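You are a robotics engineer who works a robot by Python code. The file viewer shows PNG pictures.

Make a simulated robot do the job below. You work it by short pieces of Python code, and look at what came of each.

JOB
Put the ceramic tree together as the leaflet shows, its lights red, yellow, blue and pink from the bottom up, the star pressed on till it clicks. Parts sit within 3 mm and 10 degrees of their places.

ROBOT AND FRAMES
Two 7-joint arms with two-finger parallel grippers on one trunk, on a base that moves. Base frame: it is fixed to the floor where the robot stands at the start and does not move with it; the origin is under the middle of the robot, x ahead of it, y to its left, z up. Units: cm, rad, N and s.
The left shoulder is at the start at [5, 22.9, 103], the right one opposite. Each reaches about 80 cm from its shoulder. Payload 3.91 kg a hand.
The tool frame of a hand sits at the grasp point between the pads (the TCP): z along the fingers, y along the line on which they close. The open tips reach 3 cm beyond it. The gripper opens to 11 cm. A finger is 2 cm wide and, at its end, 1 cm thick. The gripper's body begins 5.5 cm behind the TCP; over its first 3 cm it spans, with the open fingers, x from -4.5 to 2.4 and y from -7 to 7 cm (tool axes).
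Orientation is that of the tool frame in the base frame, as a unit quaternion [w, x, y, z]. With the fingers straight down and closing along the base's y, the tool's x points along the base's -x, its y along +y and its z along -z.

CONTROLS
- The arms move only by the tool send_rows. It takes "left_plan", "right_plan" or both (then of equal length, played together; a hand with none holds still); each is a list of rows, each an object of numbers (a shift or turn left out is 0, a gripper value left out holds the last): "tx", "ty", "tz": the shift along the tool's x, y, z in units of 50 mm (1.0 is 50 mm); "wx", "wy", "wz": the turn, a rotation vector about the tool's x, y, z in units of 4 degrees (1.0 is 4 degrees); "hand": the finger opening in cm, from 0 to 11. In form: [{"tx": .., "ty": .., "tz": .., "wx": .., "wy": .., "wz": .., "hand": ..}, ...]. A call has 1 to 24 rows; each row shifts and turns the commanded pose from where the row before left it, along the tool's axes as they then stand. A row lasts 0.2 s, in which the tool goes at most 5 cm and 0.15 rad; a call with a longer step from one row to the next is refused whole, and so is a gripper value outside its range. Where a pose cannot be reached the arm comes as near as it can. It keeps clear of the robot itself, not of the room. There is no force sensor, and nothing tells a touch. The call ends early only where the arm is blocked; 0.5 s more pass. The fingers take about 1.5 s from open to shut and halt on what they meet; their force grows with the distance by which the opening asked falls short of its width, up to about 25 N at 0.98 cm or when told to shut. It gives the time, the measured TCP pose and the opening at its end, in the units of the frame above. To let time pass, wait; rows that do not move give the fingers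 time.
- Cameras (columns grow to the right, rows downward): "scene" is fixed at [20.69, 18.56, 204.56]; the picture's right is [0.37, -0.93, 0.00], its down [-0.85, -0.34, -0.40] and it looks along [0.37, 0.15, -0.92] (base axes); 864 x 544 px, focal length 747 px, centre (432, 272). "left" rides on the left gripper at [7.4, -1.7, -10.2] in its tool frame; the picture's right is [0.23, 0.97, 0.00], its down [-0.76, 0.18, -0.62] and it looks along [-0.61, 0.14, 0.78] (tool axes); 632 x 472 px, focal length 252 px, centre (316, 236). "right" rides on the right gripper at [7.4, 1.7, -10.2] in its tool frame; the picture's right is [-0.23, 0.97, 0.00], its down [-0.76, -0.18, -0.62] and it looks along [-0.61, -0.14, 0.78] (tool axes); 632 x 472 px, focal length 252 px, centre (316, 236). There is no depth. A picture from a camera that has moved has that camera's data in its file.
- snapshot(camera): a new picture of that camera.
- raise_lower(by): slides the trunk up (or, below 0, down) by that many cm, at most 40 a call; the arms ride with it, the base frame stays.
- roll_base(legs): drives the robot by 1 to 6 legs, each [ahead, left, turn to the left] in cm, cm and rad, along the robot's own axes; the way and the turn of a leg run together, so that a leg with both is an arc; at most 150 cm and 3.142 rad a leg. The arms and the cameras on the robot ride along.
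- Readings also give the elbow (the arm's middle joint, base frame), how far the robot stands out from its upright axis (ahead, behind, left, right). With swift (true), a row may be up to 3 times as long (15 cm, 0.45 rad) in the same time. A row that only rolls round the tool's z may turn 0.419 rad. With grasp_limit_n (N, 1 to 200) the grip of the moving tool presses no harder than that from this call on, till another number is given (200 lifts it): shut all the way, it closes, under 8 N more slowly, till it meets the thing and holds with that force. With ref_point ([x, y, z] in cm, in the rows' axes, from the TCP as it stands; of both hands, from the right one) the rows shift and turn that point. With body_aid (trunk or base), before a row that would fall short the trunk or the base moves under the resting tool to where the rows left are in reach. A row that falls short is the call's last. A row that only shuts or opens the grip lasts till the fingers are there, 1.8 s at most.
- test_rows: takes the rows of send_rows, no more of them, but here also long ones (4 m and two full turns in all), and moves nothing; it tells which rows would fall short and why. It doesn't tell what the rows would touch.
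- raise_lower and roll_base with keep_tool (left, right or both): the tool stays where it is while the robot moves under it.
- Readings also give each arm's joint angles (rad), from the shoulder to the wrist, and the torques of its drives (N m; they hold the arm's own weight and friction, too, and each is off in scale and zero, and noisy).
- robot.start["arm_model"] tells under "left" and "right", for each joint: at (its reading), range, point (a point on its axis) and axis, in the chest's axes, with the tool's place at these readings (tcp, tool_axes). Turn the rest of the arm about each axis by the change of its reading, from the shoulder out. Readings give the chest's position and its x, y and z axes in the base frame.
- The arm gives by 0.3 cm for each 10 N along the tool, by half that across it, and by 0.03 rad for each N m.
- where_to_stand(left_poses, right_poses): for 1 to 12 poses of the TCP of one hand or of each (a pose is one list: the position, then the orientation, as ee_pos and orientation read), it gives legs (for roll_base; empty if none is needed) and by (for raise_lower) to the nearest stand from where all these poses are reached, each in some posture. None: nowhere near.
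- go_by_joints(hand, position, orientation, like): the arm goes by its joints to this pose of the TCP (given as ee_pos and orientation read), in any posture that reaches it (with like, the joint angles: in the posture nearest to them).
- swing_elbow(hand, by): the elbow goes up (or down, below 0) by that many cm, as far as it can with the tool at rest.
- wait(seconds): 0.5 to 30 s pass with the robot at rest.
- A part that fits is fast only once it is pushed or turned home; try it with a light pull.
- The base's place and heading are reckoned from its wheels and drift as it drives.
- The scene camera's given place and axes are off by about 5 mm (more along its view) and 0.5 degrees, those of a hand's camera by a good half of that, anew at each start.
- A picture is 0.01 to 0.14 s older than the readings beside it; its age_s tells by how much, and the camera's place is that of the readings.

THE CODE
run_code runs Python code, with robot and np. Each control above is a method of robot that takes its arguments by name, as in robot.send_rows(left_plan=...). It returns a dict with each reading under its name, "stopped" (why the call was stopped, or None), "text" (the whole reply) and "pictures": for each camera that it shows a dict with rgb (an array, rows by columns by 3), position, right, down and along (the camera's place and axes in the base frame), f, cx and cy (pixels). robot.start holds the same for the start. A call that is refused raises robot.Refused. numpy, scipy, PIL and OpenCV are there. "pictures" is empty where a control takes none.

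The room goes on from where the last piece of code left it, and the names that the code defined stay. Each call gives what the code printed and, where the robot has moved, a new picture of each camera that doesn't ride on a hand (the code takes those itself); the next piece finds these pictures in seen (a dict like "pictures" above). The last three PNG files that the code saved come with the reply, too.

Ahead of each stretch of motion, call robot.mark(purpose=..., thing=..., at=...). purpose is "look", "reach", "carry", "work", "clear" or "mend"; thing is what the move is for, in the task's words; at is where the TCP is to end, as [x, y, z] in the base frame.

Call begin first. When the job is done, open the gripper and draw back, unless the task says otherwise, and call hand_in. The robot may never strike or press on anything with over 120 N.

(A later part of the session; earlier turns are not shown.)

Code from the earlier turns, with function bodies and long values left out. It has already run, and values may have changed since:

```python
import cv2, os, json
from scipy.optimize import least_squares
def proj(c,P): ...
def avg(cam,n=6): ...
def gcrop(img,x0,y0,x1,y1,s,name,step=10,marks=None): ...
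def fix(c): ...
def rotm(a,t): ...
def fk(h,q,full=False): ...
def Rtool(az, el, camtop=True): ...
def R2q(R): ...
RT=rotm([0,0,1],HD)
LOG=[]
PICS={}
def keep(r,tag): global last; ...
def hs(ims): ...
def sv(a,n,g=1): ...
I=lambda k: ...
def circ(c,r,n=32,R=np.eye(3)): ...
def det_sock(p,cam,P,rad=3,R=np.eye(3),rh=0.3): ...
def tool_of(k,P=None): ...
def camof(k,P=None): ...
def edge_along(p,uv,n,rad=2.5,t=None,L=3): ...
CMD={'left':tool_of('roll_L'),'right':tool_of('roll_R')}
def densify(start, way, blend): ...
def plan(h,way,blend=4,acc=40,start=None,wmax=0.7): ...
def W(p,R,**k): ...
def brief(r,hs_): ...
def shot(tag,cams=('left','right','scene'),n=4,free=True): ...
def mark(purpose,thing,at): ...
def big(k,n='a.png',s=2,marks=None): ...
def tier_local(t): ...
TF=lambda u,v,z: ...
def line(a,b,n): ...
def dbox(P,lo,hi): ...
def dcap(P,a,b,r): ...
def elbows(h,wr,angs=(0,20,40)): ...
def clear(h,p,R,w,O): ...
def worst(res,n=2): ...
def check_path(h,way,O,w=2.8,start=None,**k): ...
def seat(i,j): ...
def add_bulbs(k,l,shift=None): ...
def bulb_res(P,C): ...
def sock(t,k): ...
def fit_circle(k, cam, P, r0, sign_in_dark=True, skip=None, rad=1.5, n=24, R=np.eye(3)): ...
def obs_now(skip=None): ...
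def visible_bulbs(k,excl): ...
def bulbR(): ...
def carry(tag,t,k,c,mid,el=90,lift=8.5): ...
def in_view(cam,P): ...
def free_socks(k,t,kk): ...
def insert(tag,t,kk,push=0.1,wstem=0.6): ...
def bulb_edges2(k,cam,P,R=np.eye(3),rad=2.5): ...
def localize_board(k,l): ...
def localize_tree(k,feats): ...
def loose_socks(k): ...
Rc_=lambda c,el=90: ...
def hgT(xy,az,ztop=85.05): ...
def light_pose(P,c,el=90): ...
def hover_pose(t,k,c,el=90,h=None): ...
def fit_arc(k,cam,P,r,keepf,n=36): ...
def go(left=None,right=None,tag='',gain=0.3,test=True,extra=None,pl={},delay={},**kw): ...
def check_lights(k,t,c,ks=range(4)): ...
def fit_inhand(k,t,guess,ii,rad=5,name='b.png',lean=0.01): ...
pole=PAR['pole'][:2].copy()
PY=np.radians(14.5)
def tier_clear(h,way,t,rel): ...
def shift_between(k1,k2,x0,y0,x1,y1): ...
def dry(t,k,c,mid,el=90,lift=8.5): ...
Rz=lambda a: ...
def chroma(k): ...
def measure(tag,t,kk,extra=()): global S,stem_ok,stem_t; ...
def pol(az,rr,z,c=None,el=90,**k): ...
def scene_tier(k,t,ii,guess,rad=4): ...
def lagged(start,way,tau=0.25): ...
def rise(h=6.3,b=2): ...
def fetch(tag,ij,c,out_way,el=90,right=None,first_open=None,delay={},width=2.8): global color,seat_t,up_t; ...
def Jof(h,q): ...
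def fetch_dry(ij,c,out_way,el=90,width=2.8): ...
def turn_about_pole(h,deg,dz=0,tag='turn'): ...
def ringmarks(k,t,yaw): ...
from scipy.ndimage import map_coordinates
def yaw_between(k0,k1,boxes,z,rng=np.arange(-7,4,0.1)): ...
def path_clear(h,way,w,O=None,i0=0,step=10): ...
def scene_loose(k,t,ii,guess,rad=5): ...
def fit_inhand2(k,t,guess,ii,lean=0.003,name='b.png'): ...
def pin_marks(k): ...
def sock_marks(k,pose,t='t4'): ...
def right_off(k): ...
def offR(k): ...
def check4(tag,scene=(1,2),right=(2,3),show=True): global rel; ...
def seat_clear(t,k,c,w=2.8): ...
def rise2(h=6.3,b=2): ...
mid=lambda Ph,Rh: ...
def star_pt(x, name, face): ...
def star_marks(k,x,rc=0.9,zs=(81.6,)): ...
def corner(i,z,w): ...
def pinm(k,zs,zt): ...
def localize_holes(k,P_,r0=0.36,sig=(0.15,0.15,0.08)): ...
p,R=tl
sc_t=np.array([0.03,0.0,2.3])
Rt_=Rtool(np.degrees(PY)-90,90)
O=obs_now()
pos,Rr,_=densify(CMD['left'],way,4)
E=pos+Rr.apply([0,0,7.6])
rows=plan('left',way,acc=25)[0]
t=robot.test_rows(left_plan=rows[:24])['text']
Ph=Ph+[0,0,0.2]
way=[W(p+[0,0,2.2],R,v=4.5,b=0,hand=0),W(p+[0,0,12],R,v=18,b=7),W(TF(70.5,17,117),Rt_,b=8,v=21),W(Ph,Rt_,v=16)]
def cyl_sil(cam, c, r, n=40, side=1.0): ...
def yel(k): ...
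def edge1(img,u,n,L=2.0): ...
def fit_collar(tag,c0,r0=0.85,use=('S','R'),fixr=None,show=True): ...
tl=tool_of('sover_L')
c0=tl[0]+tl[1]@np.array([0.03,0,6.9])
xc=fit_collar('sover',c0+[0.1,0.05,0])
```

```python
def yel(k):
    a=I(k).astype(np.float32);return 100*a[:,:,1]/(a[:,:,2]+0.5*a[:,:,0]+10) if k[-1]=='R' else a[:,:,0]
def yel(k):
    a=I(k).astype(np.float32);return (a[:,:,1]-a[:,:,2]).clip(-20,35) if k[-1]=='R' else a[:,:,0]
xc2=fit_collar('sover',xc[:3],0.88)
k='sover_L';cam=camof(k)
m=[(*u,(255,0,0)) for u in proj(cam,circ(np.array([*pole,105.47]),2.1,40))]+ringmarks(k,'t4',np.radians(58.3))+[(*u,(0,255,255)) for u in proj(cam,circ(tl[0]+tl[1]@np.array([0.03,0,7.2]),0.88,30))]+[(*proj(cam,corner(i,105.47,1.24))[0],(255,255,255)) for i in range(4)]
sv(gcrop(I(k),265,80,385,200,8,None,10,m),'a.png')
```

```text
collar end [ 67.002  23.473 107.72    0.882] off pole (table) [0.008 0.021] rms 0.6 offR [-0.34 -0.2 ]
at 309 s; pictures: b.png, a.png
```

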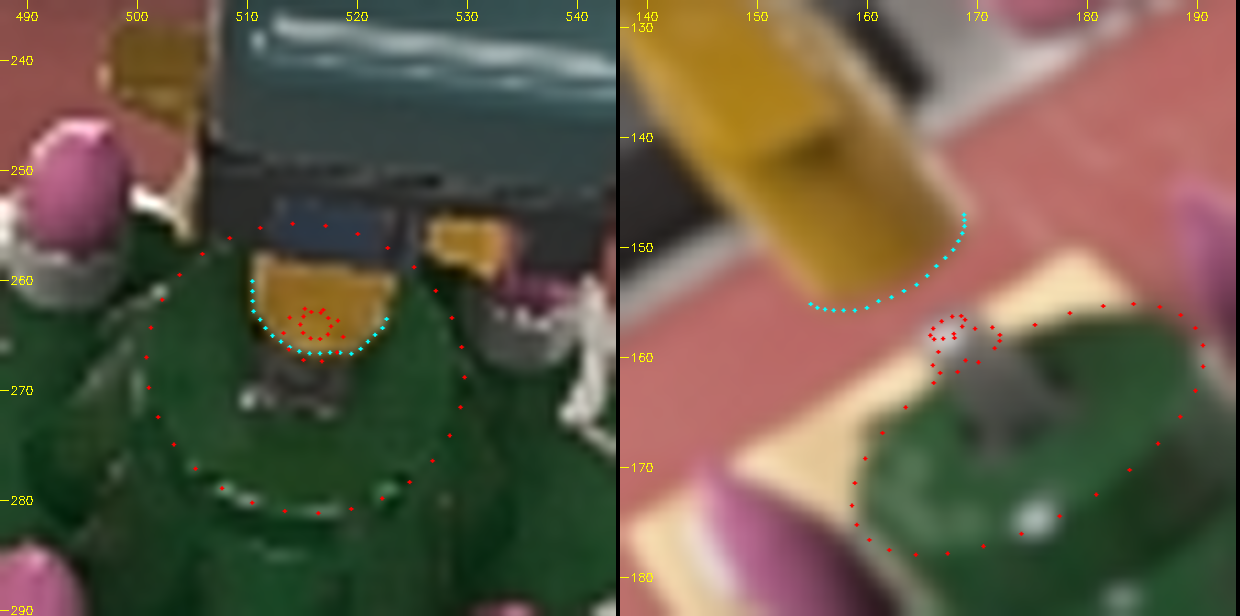

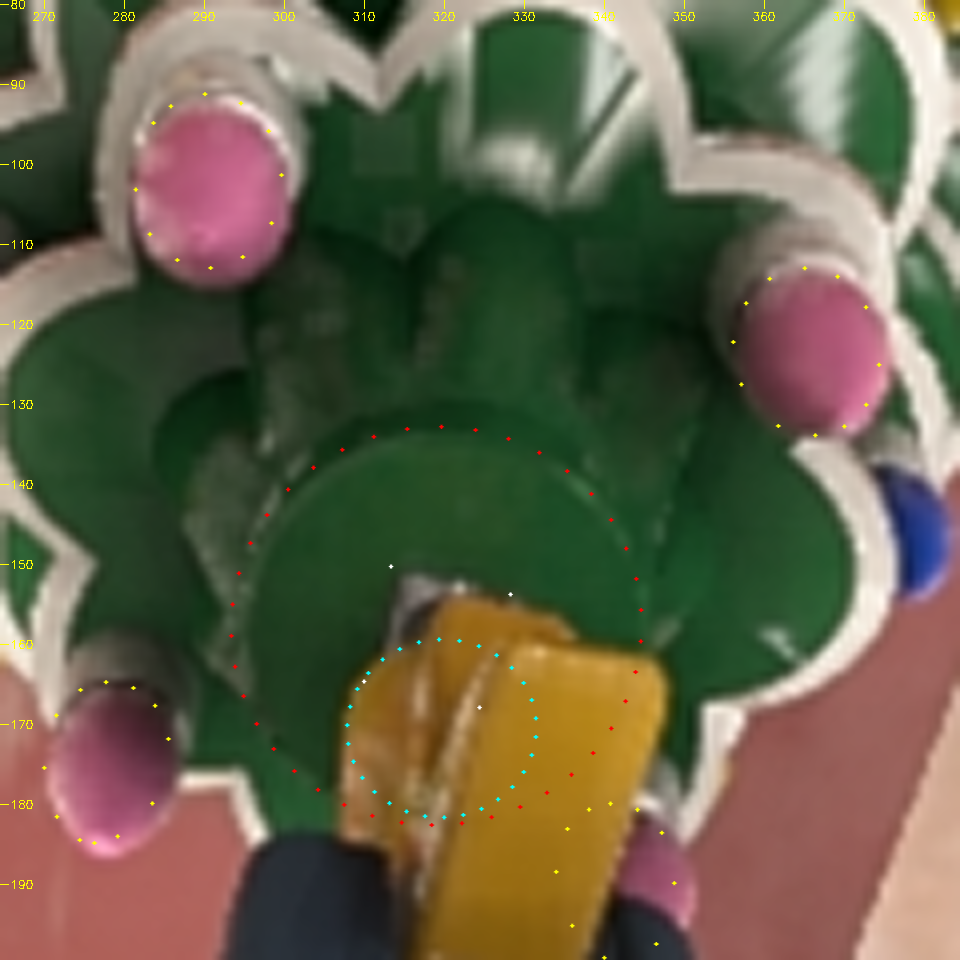

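```python
p,R=CMD['left'];d=RT@np.array([-0.03,0,0])
go(left=[W(p+d+[0,0,-1.65],R,v=2.5)],tag='spin',gain=0)
shot('spin');print(last['left_joint torques'],LOG[-2][1]['left_joint torques'])
print('slip in hand',shift_between('sover_L','spin_L',318,195,336,212),shift_between('sover_L','spin_L',322,157,346,170))
def star_move(a,b,box=(112,92,140,125)):
    # how far the star's plate moved between two pictures of the parked right camera
    cam=camof(a+'_R');return shift_between(a+'_R',b+'_R',*box)
sv(hs([gcrop(I('spin_S'),485,235,550,300,8,None,10),gcrop(I('spin_R'),120,100,210,190,6,None,10)]),'b.png')
```

```text
4 rows t=310.1 left pos [ 66.97  23.44 113.43] off [-0.02  0.03 -0.08] rot [0.004 0.    0.002] w 1.15 q [ 2.35  0.07 -1.83  1.08 -0.81  1.79 -0.62] elbow [43.84, 40.92, 124.63] chestz 103.3 
[12.75, 3.33, 3.36, -2.64, -0.02, 0.01, 0.03] [12.54, 2.84, 3.04, -2.81, 0.0, 0.0, -0.03]
slip in hand [0.   0.01] [0.01 0.01]
at 310 s; pictures: scene, b.png
```

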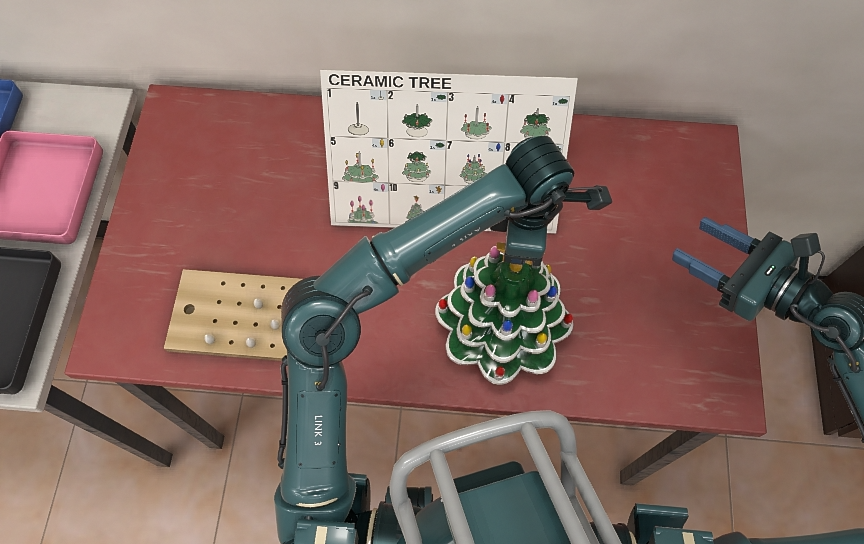

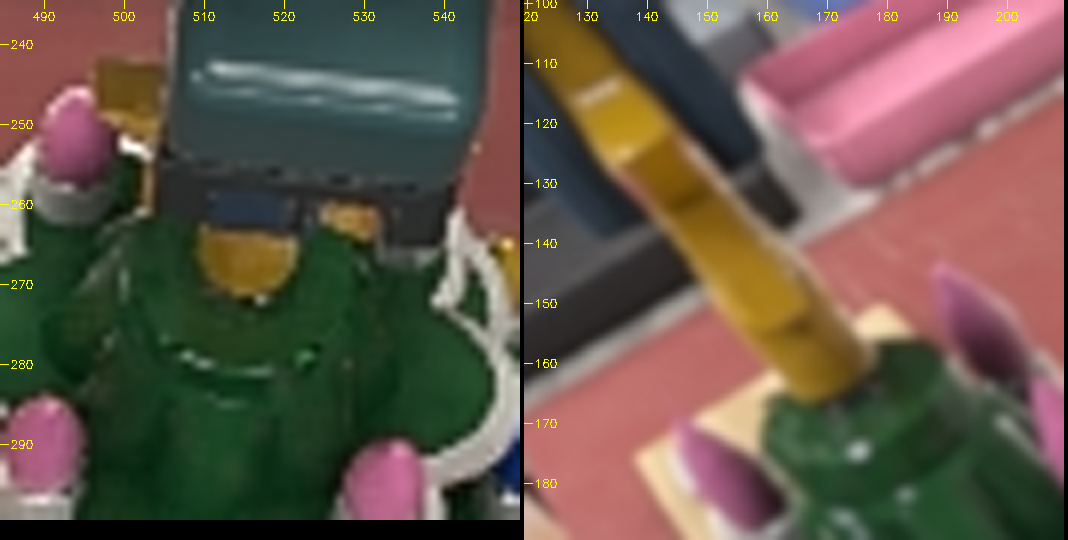

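```python
def force(r,r0):
    q=np.array(r['left_joint angles']);p_,R_,pts,axs=fk('left',q,True);Jv=np.cross(axs,p_-pts)/100
    dt=np.array(r['left_joint torques'])-r0['left_joint torques']
    F=np.linalg.lstsq(Jv[:5],dt[:5],rcond=None)[0];return F.round(1),round(float(Jv[:5,2]@dt[:5]/(Jv[:5,2]@Jv[:5,2])),1)
r_free=LOG[-1][1];p,R=CMD['left']
mark('work','star',p-[0,0,0.7])
go(left=[W(p+[0,0,-1.25],R,v=1.5)],tag='spress',gain=0)
shot('spress');print(last['left_joint torques'],'force on the tool',force(last,r_free))
print('slip in hand',shift_between('spin_L','spress_L',318,195,336,212),shift_between('spin_L','spress_L',322,157,346,170))
def star_dz(a,b,c_guess):
    # height change of the star between two pictures of the parked right camera, by the plate's corners
    A=I(a+'_R').astype(np.float32);B=I(b+'_R').astype(np.float32);cam=camof(a+'_R')
    P=np.array([*pole,c_guess])+RT@np.array([0,-3.0,1.0]);c=proj(cam,P)[0];up=proj(cam,P+[0,0,1])[0]-c
    x0,y0=int(c[0])-9,int(c[1])-12;cc=cv2.matchTemplate(B[y0-20:y0+44,x0-20:x0+38],A[y0:y0+24,x0:x0+18],cv2.TM_CCOEFF_NORMED);iy,ix=np.unravel_index(cc.argmax(),cc.shape)
    X,Y=np.meshgrid(np.arange(x0,x0+18),np.arange(y0,y0+24));a_=A[y0:y0+24,x0:x0+18,0];b_=B[:,:,0]
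    o=least_squares(lambda x:(map_coordinates(b_,[Y+x[1],X+x[0]],order=3)*x[2]+x[3]-a_).ravel(),[ix-20+.01,iy-20+.01,1,0],loss='soft_l1',f_scale=5)
    d=o.x[:2]-shift_between(a+'_R',b+'_R',150,215,215,250);return round(float(d@up/(up@up)),3),d.round(2)
print('over->pin',star_dz('sover','spin',112.7),'pin->press',star_dz('spin','spress',111.1))
sv(hs([gcrop(I('spress_S'),485,235,550,300,8,None,10),gcrop(I('spress_R'),120,100,210,190,6,None,10,[(*(u+offR('spress_R')),(255,0,0)) for u in proj(camof('spress_R'),circ(np.array([*pole,105.47]),0.88,16))])]),'b.png')
```

```text
5 rows t=311.3 left pos [ 66.88  23.59 112.93] off [-0.11  0.18  0.67] rot [-0.001 -0.003 -0.   ] w 1.15 q [ 2.34  0.09 -1.83  1.1  -0.81  1.77 -0.62] elbow [43.67, 41.43, 124.55] chestz 103.33 
[6.64, 0.33, 0.74, 0.74, 0.15, 0.28, 0.05] force on the tool (array([ -1. ,  -1.1, -15.6]), -15.6)
slip in hand [-0.02  0.04] [-0.06  0.11]
over->pin (-1.434, array([13.02, 16.22])) pin->press (-0.487, array([4.06, 4.87]))
at 311 s; pictures: scene, b.png
```

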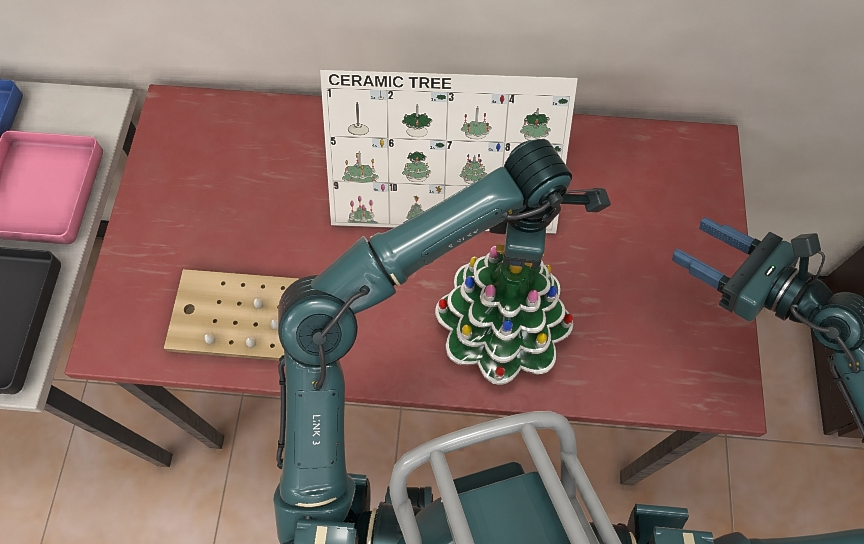

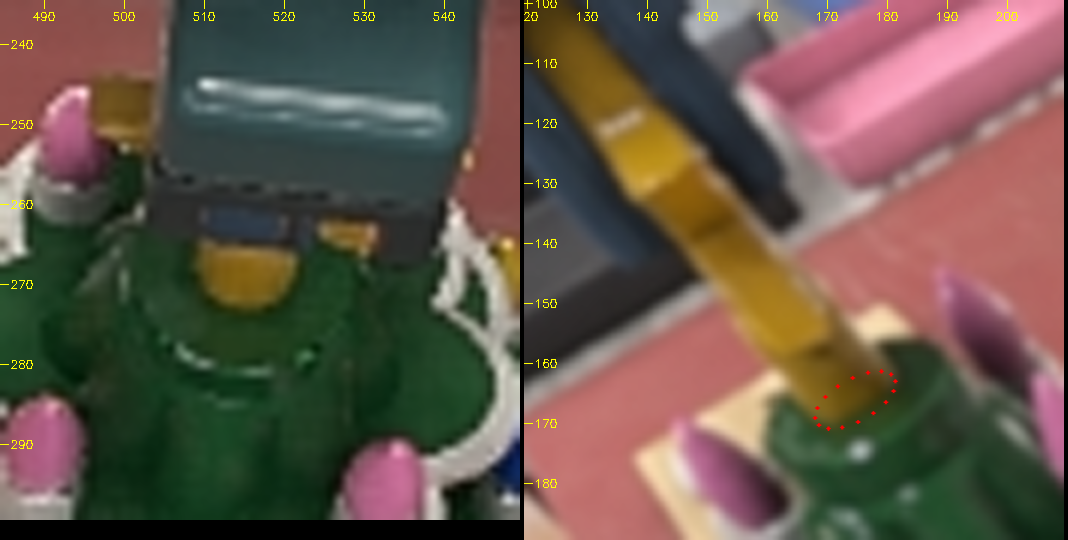

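```python
def yel(k):
    a=I(k).astype(np.float32);return a[:,:,0]
for tg,z in (('spin',106.2),('spress',105.7)):
    xs=fit_collar(tg,np.array([*pole,z]),0.88,fixr=0.88)
PICS['spress16_R']=dict(PICS['spress_R']);p16=fix(avg('right',12));
im=p16['rgb'].astype(np.float32);im=255*(im/255)**0.7
sv(hs([gcrop(im.astype(np.uint8),152,142,198,188,14,None,5),gcrop((255*(I('spre_R')/255.)**0.7).astype(np.uint8),152,142,198,188,14,None,5)]),'a.png')
sv(gcrop((255*(I('spress_L')/255.)**0.7).astype(np.uint8),285,135,355,205,10,None,10),'c.png')
```

```text
collar end [ 67.011  23.503 106.113   0.883] off pole (table) [0.026 0.047] rms 0.91 offR [-0.31 -0.2 ]
collar end [ 67.005  23.474 105.616   0.884] off pole (table) [0.011 0.021] rms 0.77 offR [-0.1   0.19]
at 311 s; pictures: b.png, a.png, c.png
```

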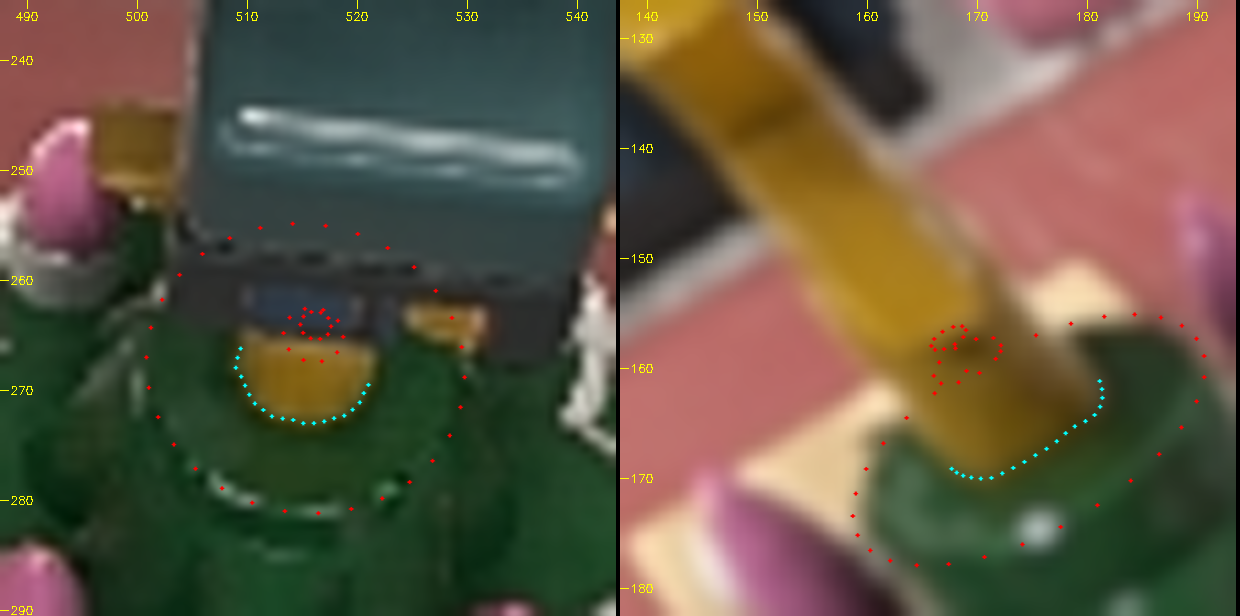

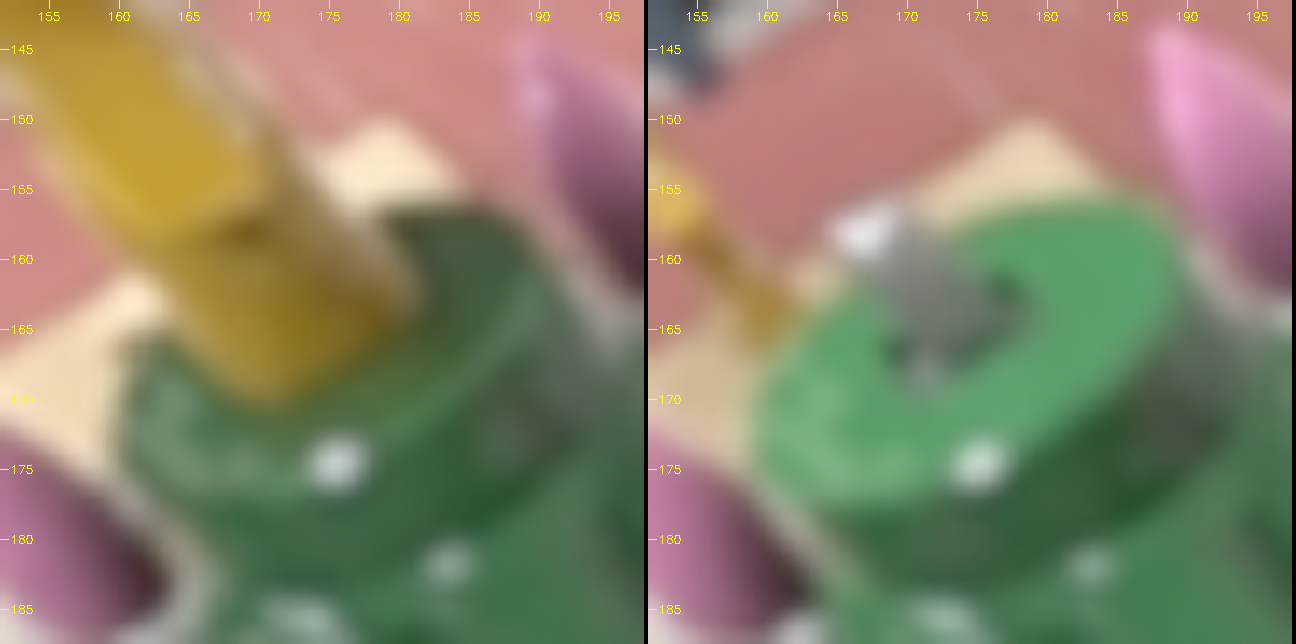

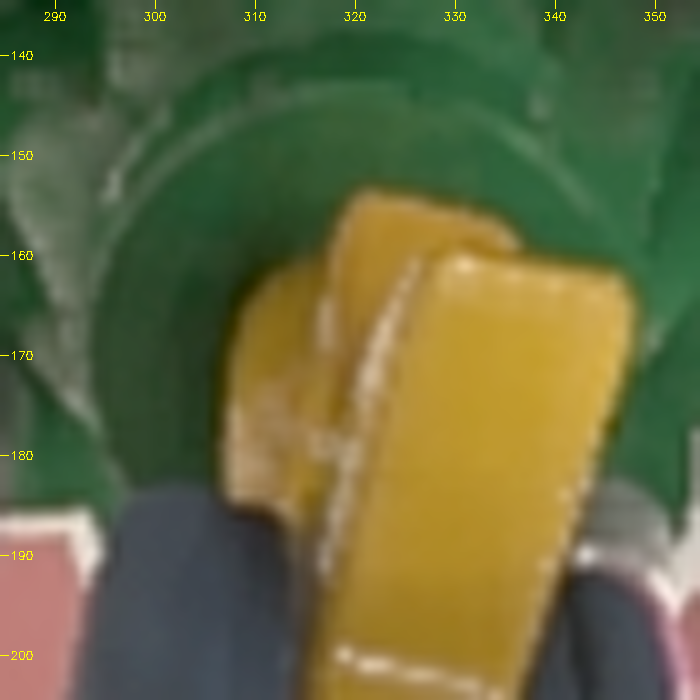

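```python
p,R=CMD['left']
go(left=[W(p+[0,0,-0.5],R,v=1.5)],tag='spress2',gain=0)
shot('spress2');print(last['left_joint torques'],'force on the tool',force(last,r_free))
print('slip in hand',shift_between('spin_L','spress2_L',318,195,336,212),shift_between('spin_L','spress2_L',322,157,346,170))
print('press->press2',star_dz('spress','spress2',110.6))
xs=fit_collar('spress2',np.array([*pole,105.55]),0.88,fixr=0.88)
```

```text
2 rows t=312.1 left pos [ 66.91  23.56 112.84] off [-0.08  0.15  1.08] rot [-0.003 -0.005 -0.003] w 1.14 q [ 2.34  0.09 -1.82  1.11 -0.82  1.76 -0.61] elbow [43.88, 41.22, 124.52] chestz 103.38 
[4.61, -1.35, -0.98, 1.94, 0.44, 0.6, 0.08] force on the tool (array([ -1.1,  -2. , -21.8]), -21.9)
slip in hand [0.13 1.76] [-0.19  1.03]
press->press2 (-0.006, array([0.05, 0.06]))
collar end [ 66.992  23.477 105.641   0.883] off pole (table) [-0.     0.027] rms 0.65 offR [-0.17 -0.12]
at 312 s; pictures: scene, b.png
```

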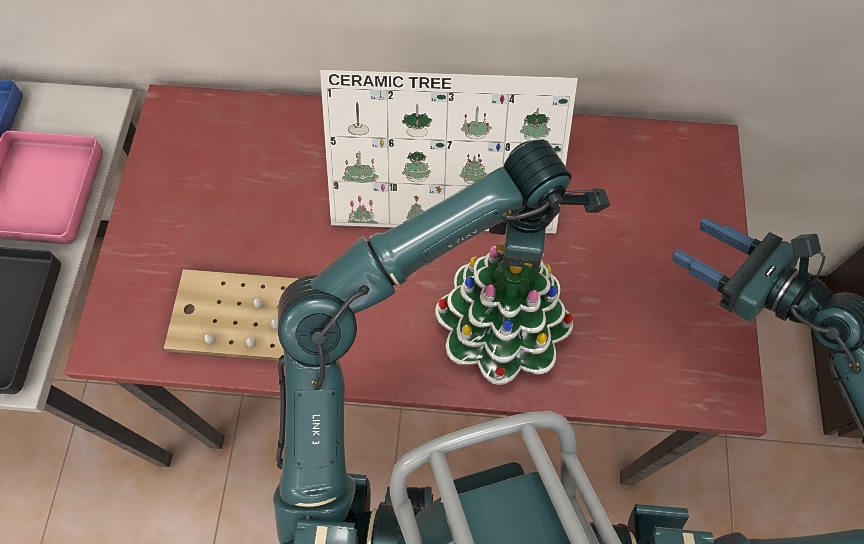

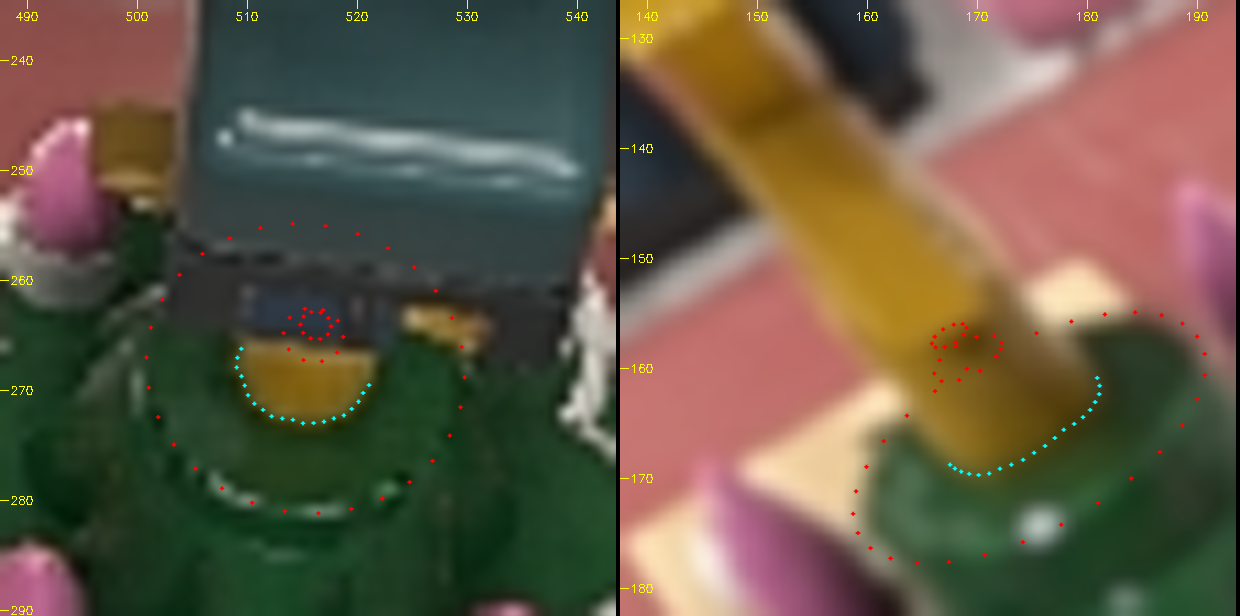

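```python
p,R=CMD['left']
go(left=[W(p+[0,0,1.36],R,v=2.5)],tag='spull',gain=0)
shot('spull');print(last['left_joint torques'],'force on the tool',force(last,r_free))
print('slip in hand',shift_between('spress2_L','spull_L',318,195,336,212),shift_between('spress2_L','spull_L',322,157,346,170))
print('press2->pull',star_dz('spress2','spull',110.6))
xs=fit_collar('spull',np.array([*pole,105.65]),0.88,fixr=0.88)
```

```text
4 rows t=313.4 left pos [ 66.94  23.53 113.04] off [-0.05  0.12 -0.08] rot [ 0.006 -0.004 -0.   ] w 1.16 q [ 2.34  0.08 -1.82  1.1  -0.82  1.78 -0.61] elbow [44.01, 41.28, 124.54] chestz 103.32 
[12.55, 2.07, 3.25, -2.96, 0.26, 0.2, -0.07] force on the tool (array([ 2.4, -4. , -0.5]), -0.9)
slip in hand [-0.05  0.07] [0.09 0.12]
press2->pull (0.247, array([-2.9 , -1.64]))
collar end [ 66.967  23.451 105.885   0.884] off pole (table) [-0.033  0.01 ] rms 0.74 offR [-0.01 -0.27]
at 313 s; pictures: scene, b.png
```

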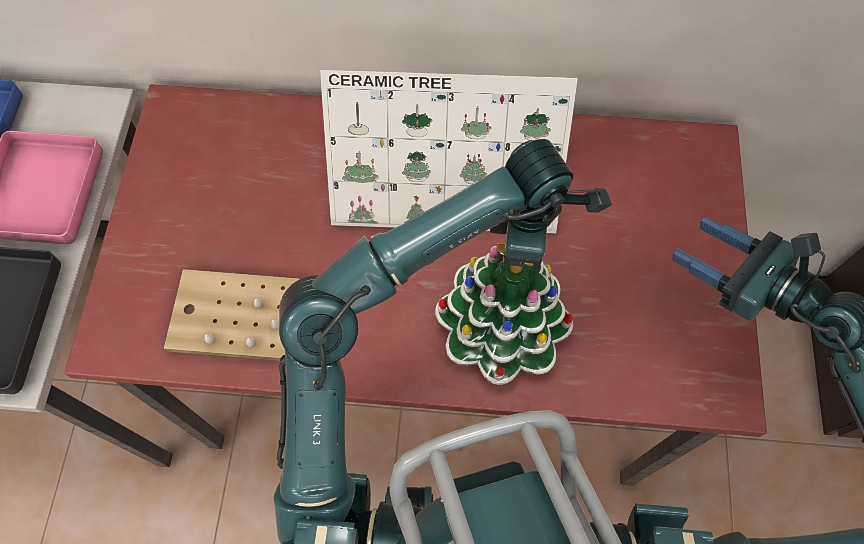

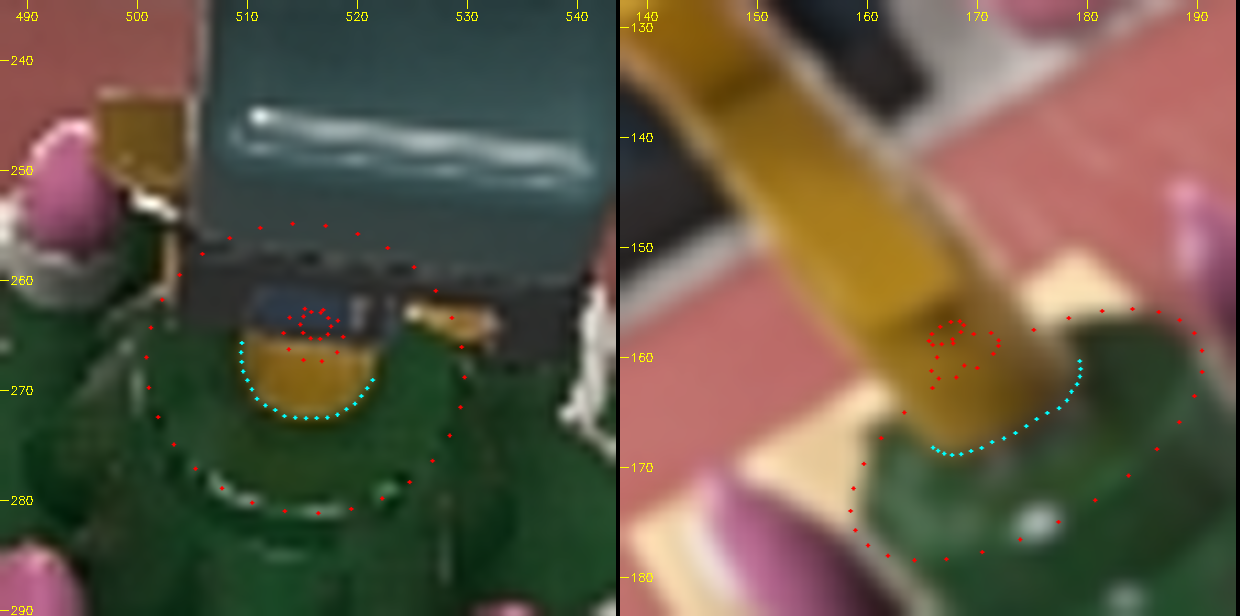

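```python
Lp=tier_local('t4');ob=[]
for k,sg,of in (('p1grip_S',0.2,np.zeros(2)),('p1grip_R',0.4,offR('p1grip_R'))):
    cam=camof(k)
    for i in range(4):
        P=np.array([*pole,105.47])+rotm([0,0,1],np.radians(59.1))@Lp[i];uv=det_sock(PICS[k],cam,P,2)[0];ob.append((cam,i,uv-of,sg))
o=least_squares(lambda x:np.concatenate([(proj(c,x[:3]+rotm([0,0,1],x[3])@Lp[i])[0]-uv)/sg for c,i,uv,sg in ob]),[*pole,105.47,1.03],loss='soft_l1');print('t4 hub by sockets',o.x,o.fun.round(1))
# the hub's top by its own outline in the right camera
k='spre_R';cam=camof(k);of=offR(k);x=np.array([*pole,105.47,2.1]);img=I(k)[:,:,1].astype(np.float32)
for it in range(3):
    uv=proj(cam,circ(x[:3],x[3],48))+of;t=np.roll(uv,-1,0)-np.roll(uv,1,0);t/=np.linalg.norm(t,axis=1)[:,None];N=np.stack([t[:,1],-t[:,0]],1);N*=np.sign(((uv-uv.mean(0))*N).sum(1))[:,None]
    E=np.array([edge_along(PICS[k],u,n,1.5,L=0.01)[0] for u,n in zip(uv,N)])
    o=least_squares(lambda y:((proj(cam,circ(np.array([pole[0]+y[0]*RT[0,0],pole[1]+y[0]*RT[1,0],y[1]]),y[2],48))+of-E)*N).sum(1),[0,x[2],x[3]],loss='soft_l1',f_scale=0.3);x=np.array([pole[0]+o.x[0]*RT[0,0],pole[1]+o.x[0]*RT[1,0],o.x[1],o.x[2]])
print('hub top by outline',o.x)
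g=lambda kk:(255*(I(kk)/255.)**0.7).astype(np.uint8)
sv(hs([gcrop(g('spre_R'),152,142,198,188,10,None,5,[(*e,(255,0,0)) for e in E]),gcrop(g('spress2_R'),152,142,198,188,10,None,5),gcrop(g('spull_R'),152,142,198,188,10,None,5)]),'a.png')
sv(gcrop(g('sover_R'),105,85,185,165,10,None,10),'b.png')
```

```text
t4 hub by sockets [ 67.027  23.437 105.514   1.032] [ 0.4  0.2  0.6 -0.2 -0.4 -0.6 -0.6 -0.1 -0.   0.2  0.3  0.1 -0.3  0.3 -0.6  0.4]
hub top by outline [ -0.108 105.469   2.086]
at 313 s; pictures: a.png, b.png
```

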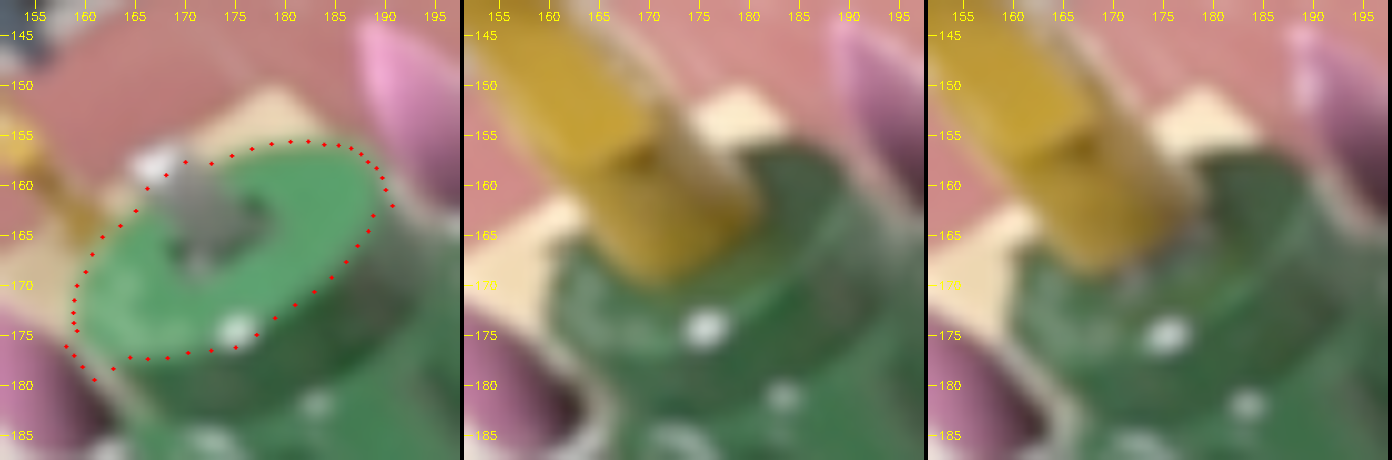

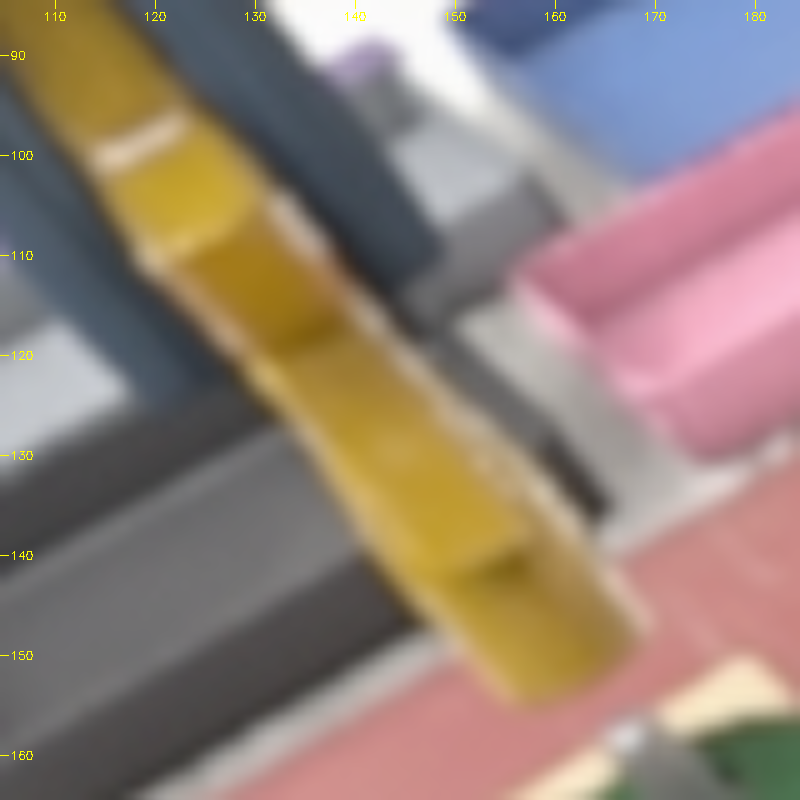

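```python
p,R=CMD['left'];mark('mend','star',p+[0,0,1.5])
go(left=[W(p+[0,0,0.45],R,v=2.5)],tag='sup1',gain=0)
F=force(last,r_free);print(F,last['left_ee_pos'][2]-CMD['left'][0][2])
if F[1]<3.5 and last['left_ee_pos'][2]-CMD['left'][0][2]>-0.3:
    p,R=CMD['left'];go(left=[W(p+[0,0,1.15],R,v=4)],tag='sup2',gain=0);print(force(last,r_free))
shot('sup')
print('slip in hand',shift_between('spull_L','sup_L',318,195,336,212),shift_between('spull_L','sup_L',322,157,346,170))
def yel(k):
    a=I(k).astype(np.float32);return (a[:,:,1]-a[:,:,2]).clip(-20,35) if k[-1]=='R' else a[:,:,0]
xs=fit_collar('sup',np.array([*pole,105.885+last['left_ee_pos'][2]-113.04]),0.88,fixr=0.88)
```

```text
2 rows t=314.1 left pos [ 67.03  23.49 113.54] off [ 0.04  0.08 -0.03] rot [ 0.004  0.001 -0.   ] w 1.16 q [ 2.34  0.08 -1.82  1.08 -0.82  1.79 -0.62] elbow [43.76, 41.07, 124.66] chestz 103.32 
(array([ 2.7, -3.6,  0.4]), -0.0) -0.027999999999991587
2 rows t=314.9 left pos [ 66.78  23.59 114.68] off [-0.21  0.18 -0.04] rot [ 0.004  0.001 -0.   ] w 1.16 q [ 2.35  0.06 -1.81  1.03 -0.81  1.83 -0.64] elbow [43.84, 40.74, 124.79] chestz 103.32 
(array([ 1.5, -2.2, -1.2]), -1.6)
slip in hand [0.01 0.01] [-0.    0.01]
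collar end [ 66.93   23.51  107.49    0.882] off pole (table) [-0.05   0.078] rms 0.67 offR [-0.05 -0.36]
at 315 s; pictures: scene, b.png
```

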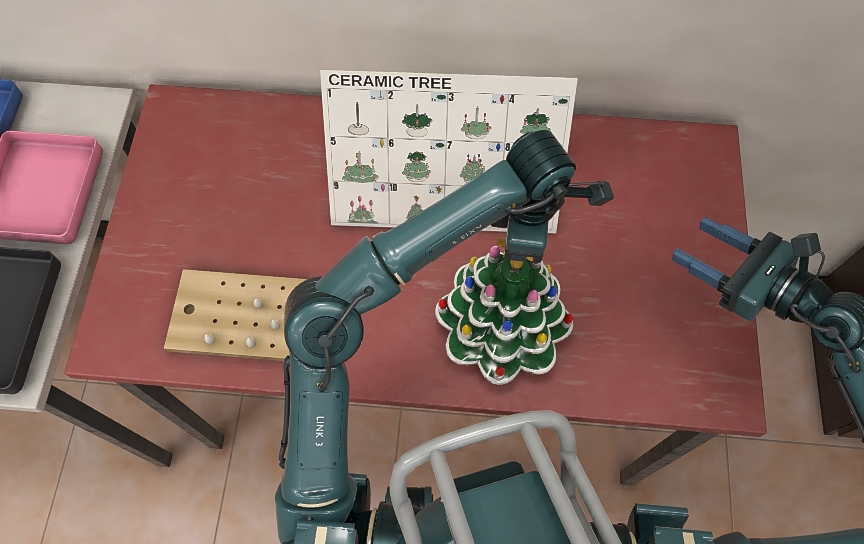

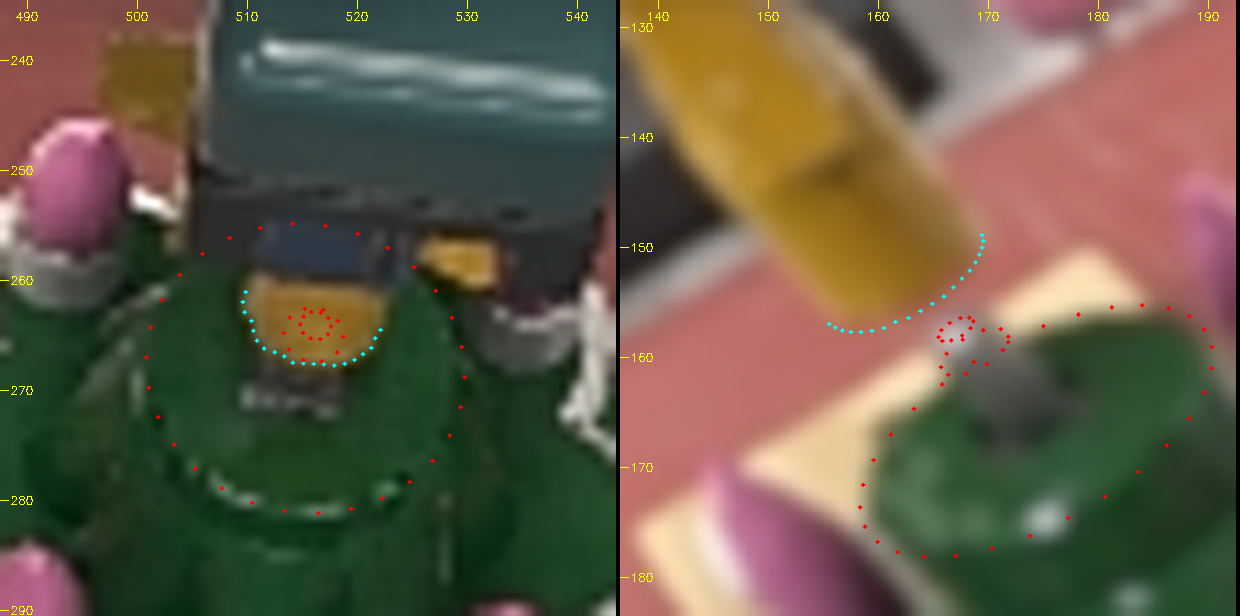

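```python
def yel(k):
    a=I(k).astype(np.float32);return a[:,:,0]
p,R=CMD['left'];print(p)
mark('work','star',[p[0],p[1],112.8])
go(left=[W([p[0],p[1],112.82],R,v=2.5)],tag='stouch',gain=0)
shot('stouch');print('force',force(last,r_free),'vs first stop',star_dz('spress2','stouch',110.6),'slip',shift_between('sup_L','stouch_L',318,195,336,212))
xs=fit_collar('stouch',np.array([*pole,105.65]),0.88,fixr=0.88)
```

```text
[ 66.994  23.414 114.718]
5 rows t=316.1 left pos [ 66.89  23.5  112.87] off [-0.1   0.09  0.05] rot [ 0.003 -0.001 -0.   ] w 1.16 q [ 2.35  0.08 -1.84  1.11 -0.8   1.77 -0.62] elbow [43.56, 41.14, 124.53] chestz 103.33 
force (array([ 1.3, -1.4, -2.2]), -2.4) vs first stop (0.161, array([-1.64, -1.27])) slip [0.01 0.  ]
collar end [ 67.005  23.454 105.745   0.883] off pole (table) [0.005 0.002] rms 0.74 offR [-0.03 -0.39]
at 316 s; pictures: scene, b.png
```

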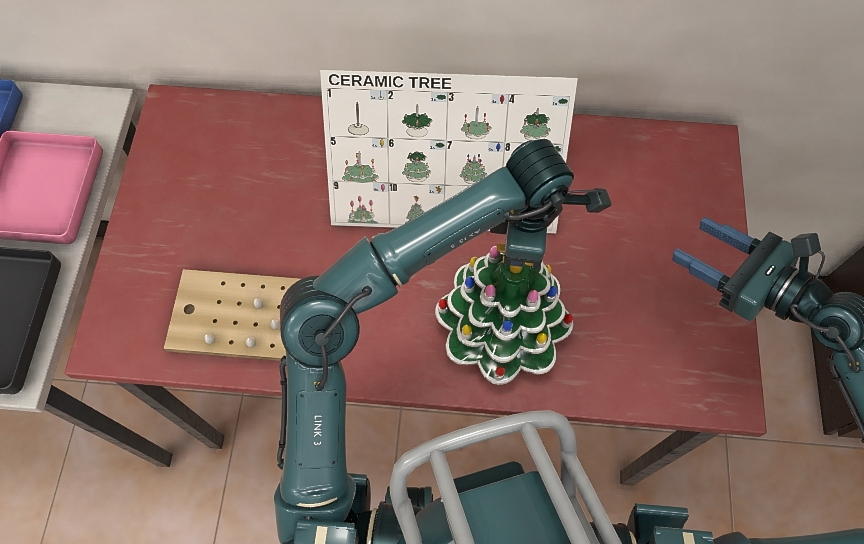

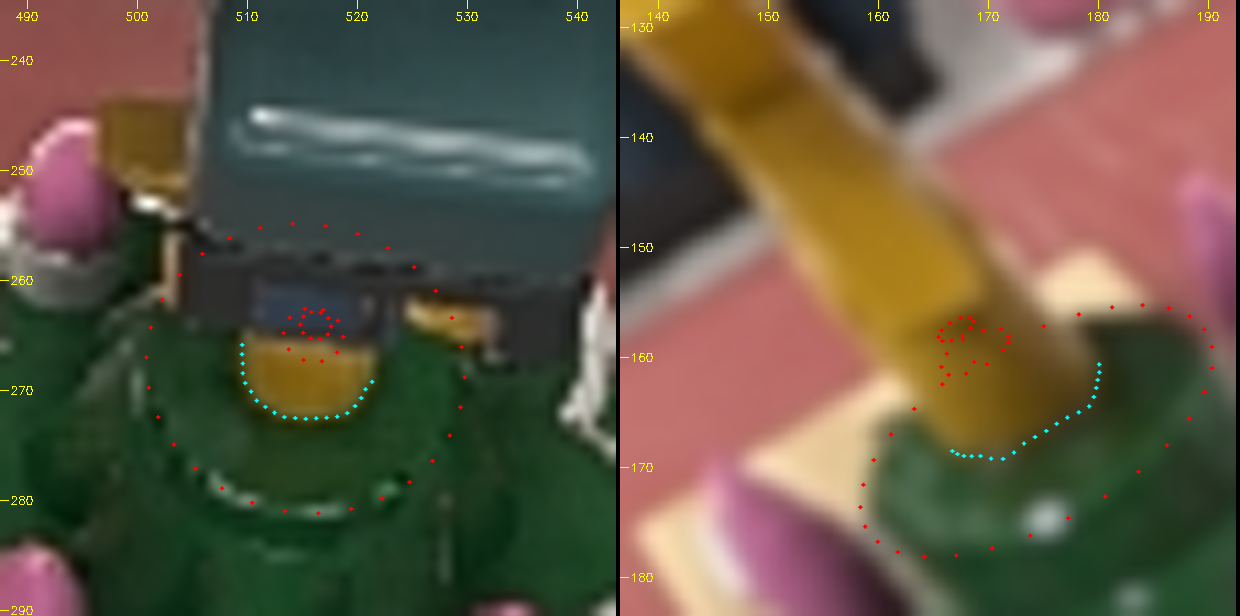

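```python
for tg,dz in (('sp_a',-0.28),('sp_b',-0.72)):
    p,R=CMD['left'];go(left=[W(p+[0,0,dz],R,v=1.5)],tag=tg,gain=0)
    shot(tg);print(tg,'force',force(last,r_free),'vs first stop',star_dz('spress2',tg,110.6),'slip',shift_between('sup_L',tg+'_L',318,195,336,212))
    xs=fit_collar(tg,np.array([*pole,105.62]),0.88,fixr=0.88)
```

```text
2 rows t=316.5 left pos [ 66.89  23.65 112.75] off [-0.1   0.24  0.21] rot [-0.    -0.001  0.001] w 1.16 q [ 2.34  0.08 -1.84  1.11 -0.8   1.76 -0.62] elbow [43.99, 41.35, 124.71] chestz 103.33 
sp_a force (array([ 0.2, -1. , -6.2]), -6.3) vs first stop (0.06, array([-0.82, -0.3 ])) slip [-0.02  0.01]
collar end [ 66.99   23.474 105.659   0.883] off pole (table) [-0.003  0.026] rms 0.68 offR [-0.01 -0.37]
3 rows t=317.3 left pos [ 66.87  23.66 112.75] off [-0.12  0.25  0.93] rot [ 0.003 -0.004 -0.   ] w 1.16 q [ 2.34  0.09 -1.84  1.11 -0.81  1.76 -0.62] elbow [43.82, 41.18, 124.53] chestz 103.45 
sp_b force (array([ -1.9,  -0.6, -21.7]), -21.7) vs first stop (-0.002, array([0.  , 0.02])) slip [0.01 0.02]
collar end [ 66.987  23.474 105.648   0.883] off pole (table) [-0.007  0.027] rms 0.77 offR [-0.57 -0.07]
at 317 s; pictures: scene, b.png
```

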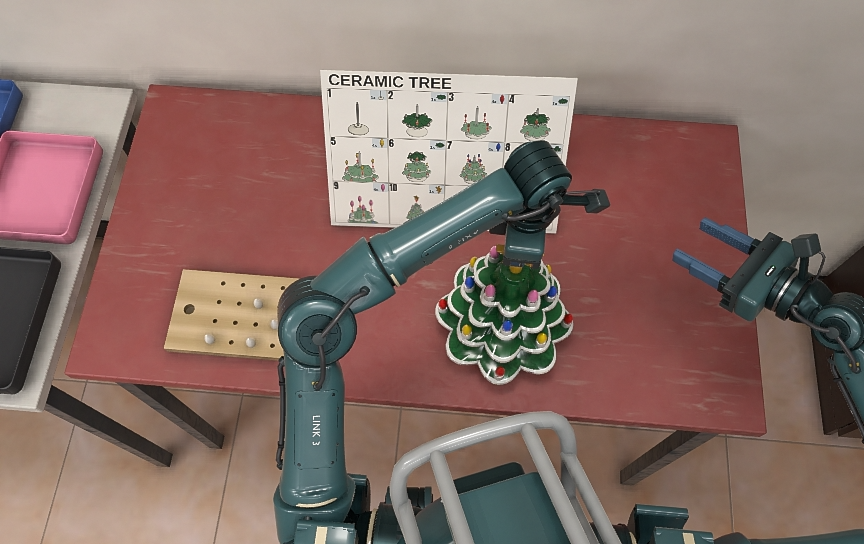

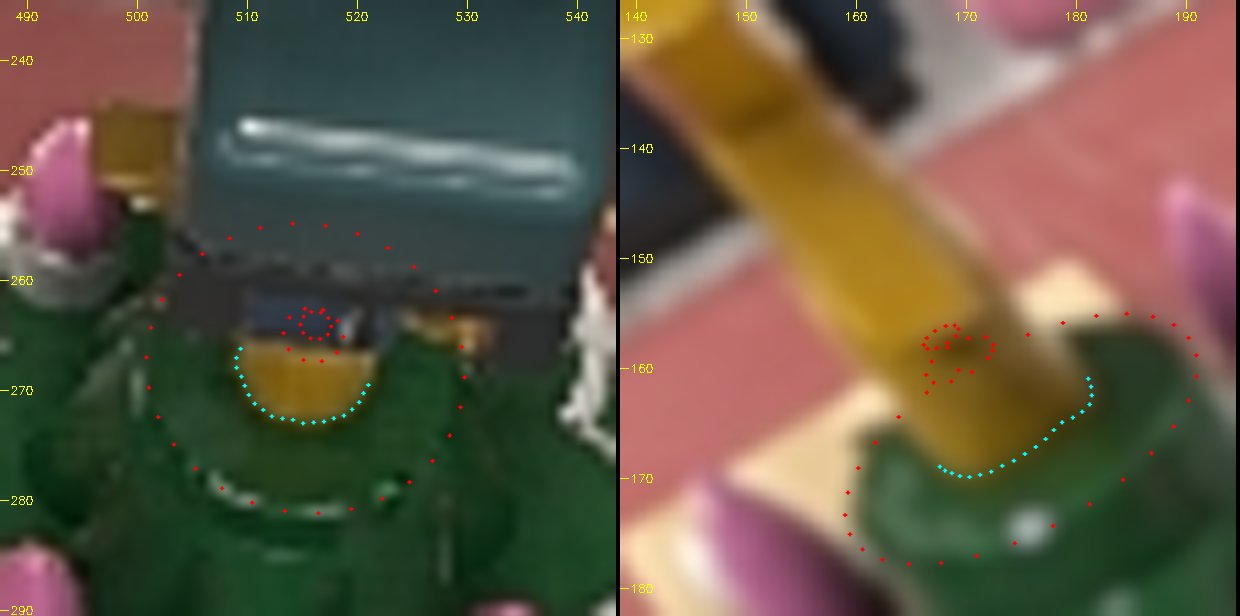

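```python
p,R=CMD['left'];go(left=[W(p+[0,0,0.8],R,v=2.5)],tag='sease',gain=0);print(force(last,r_free))
r=keep(robot.send_rows(left_plan=[{'hand':0}],grasp_limit_n=3),'sweak');brief(r,['left'])
shot('sweak');print('force',force(last,r_free),'vs stop',star_dz('sp_b','sweak',110.6),'slip',shift_between('sp_b_L','sweak_L',318,195,336,212))
p,R=CMD['left'];go(left=[W(p+[0,0,0.55],R,v=1.0)],tag='spull2',gain=0)
shot('spull2');print('force',force(last,r_free),'vs stop',star_dz('sp_b','spull2',110.6),'slip',shift_between('sweak_L','spull2_L',318,195,336,212),shift_between('sweak_L','spull2_L',322,157,346,170))
xs=fit_collar('spull2',np.array([*pole,105.7]),0.88,fixr=0.88)
sv(hs([gcrop(I(k),295,140,355,260,6,None,10) for k in ('sweak_L','spull2_L')]),'a.png')
```

```text
2 rows t=318.0 left pos [ 66.89  23.65 112.75] off [-0.1   0.24  0.13] rot [-0.     0.001 -0.   ] w 1.16 q [ 2.34  0.08 -1.83  1.11 -0.81  1.77 -0.62] elbow [43.54, 41.45, 124.48] chestz 103.38 
(array([ 1.3, -2. , -5.2]), -5.4)
t=318.4 left pos [ 66.89  23.66 112.71] off [-0.1   0.25  0.09] rot [-0.     0.001 -0.   ] w 1.2 q [ 2.34  0.09 -1.83  1.11 -0.81  1.76 -0.62] elbow [43.59, 41.41, 124.53] chestz 103.41 
force (array([ 3. , -3.8, -4.6]), -4.9) vs stop (0.003, array([-0.35,  0.23])) slip [-0.    0.08]
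3 rows t=319.3 left pos [ 67.09  23.58 112.97] off [ 0.1   0.17 -0.2 ] rot [ 0.001  0.003 -0.003] w 1.19 q [ 2.34  0.08 -1.83  1.1  -0.81  1.78 -0.62] elbow [43.84, 40.95, 124.64] chestz 103.41 
force (array([ 4.3, -4.6,  2.3]), 1.7) vs stop (-0.026, array([-0.43,  0.78])) slip [ 0.38 -0.95] [-0.09 -1.12]
collar end [ 66.979  23.474 105.694   0.883] off pole (table) [-0.014  0.029] rms 0.75 offR [ 0.1  -0.47]
at 319 s; pictures: scene, b.png, a.png
```

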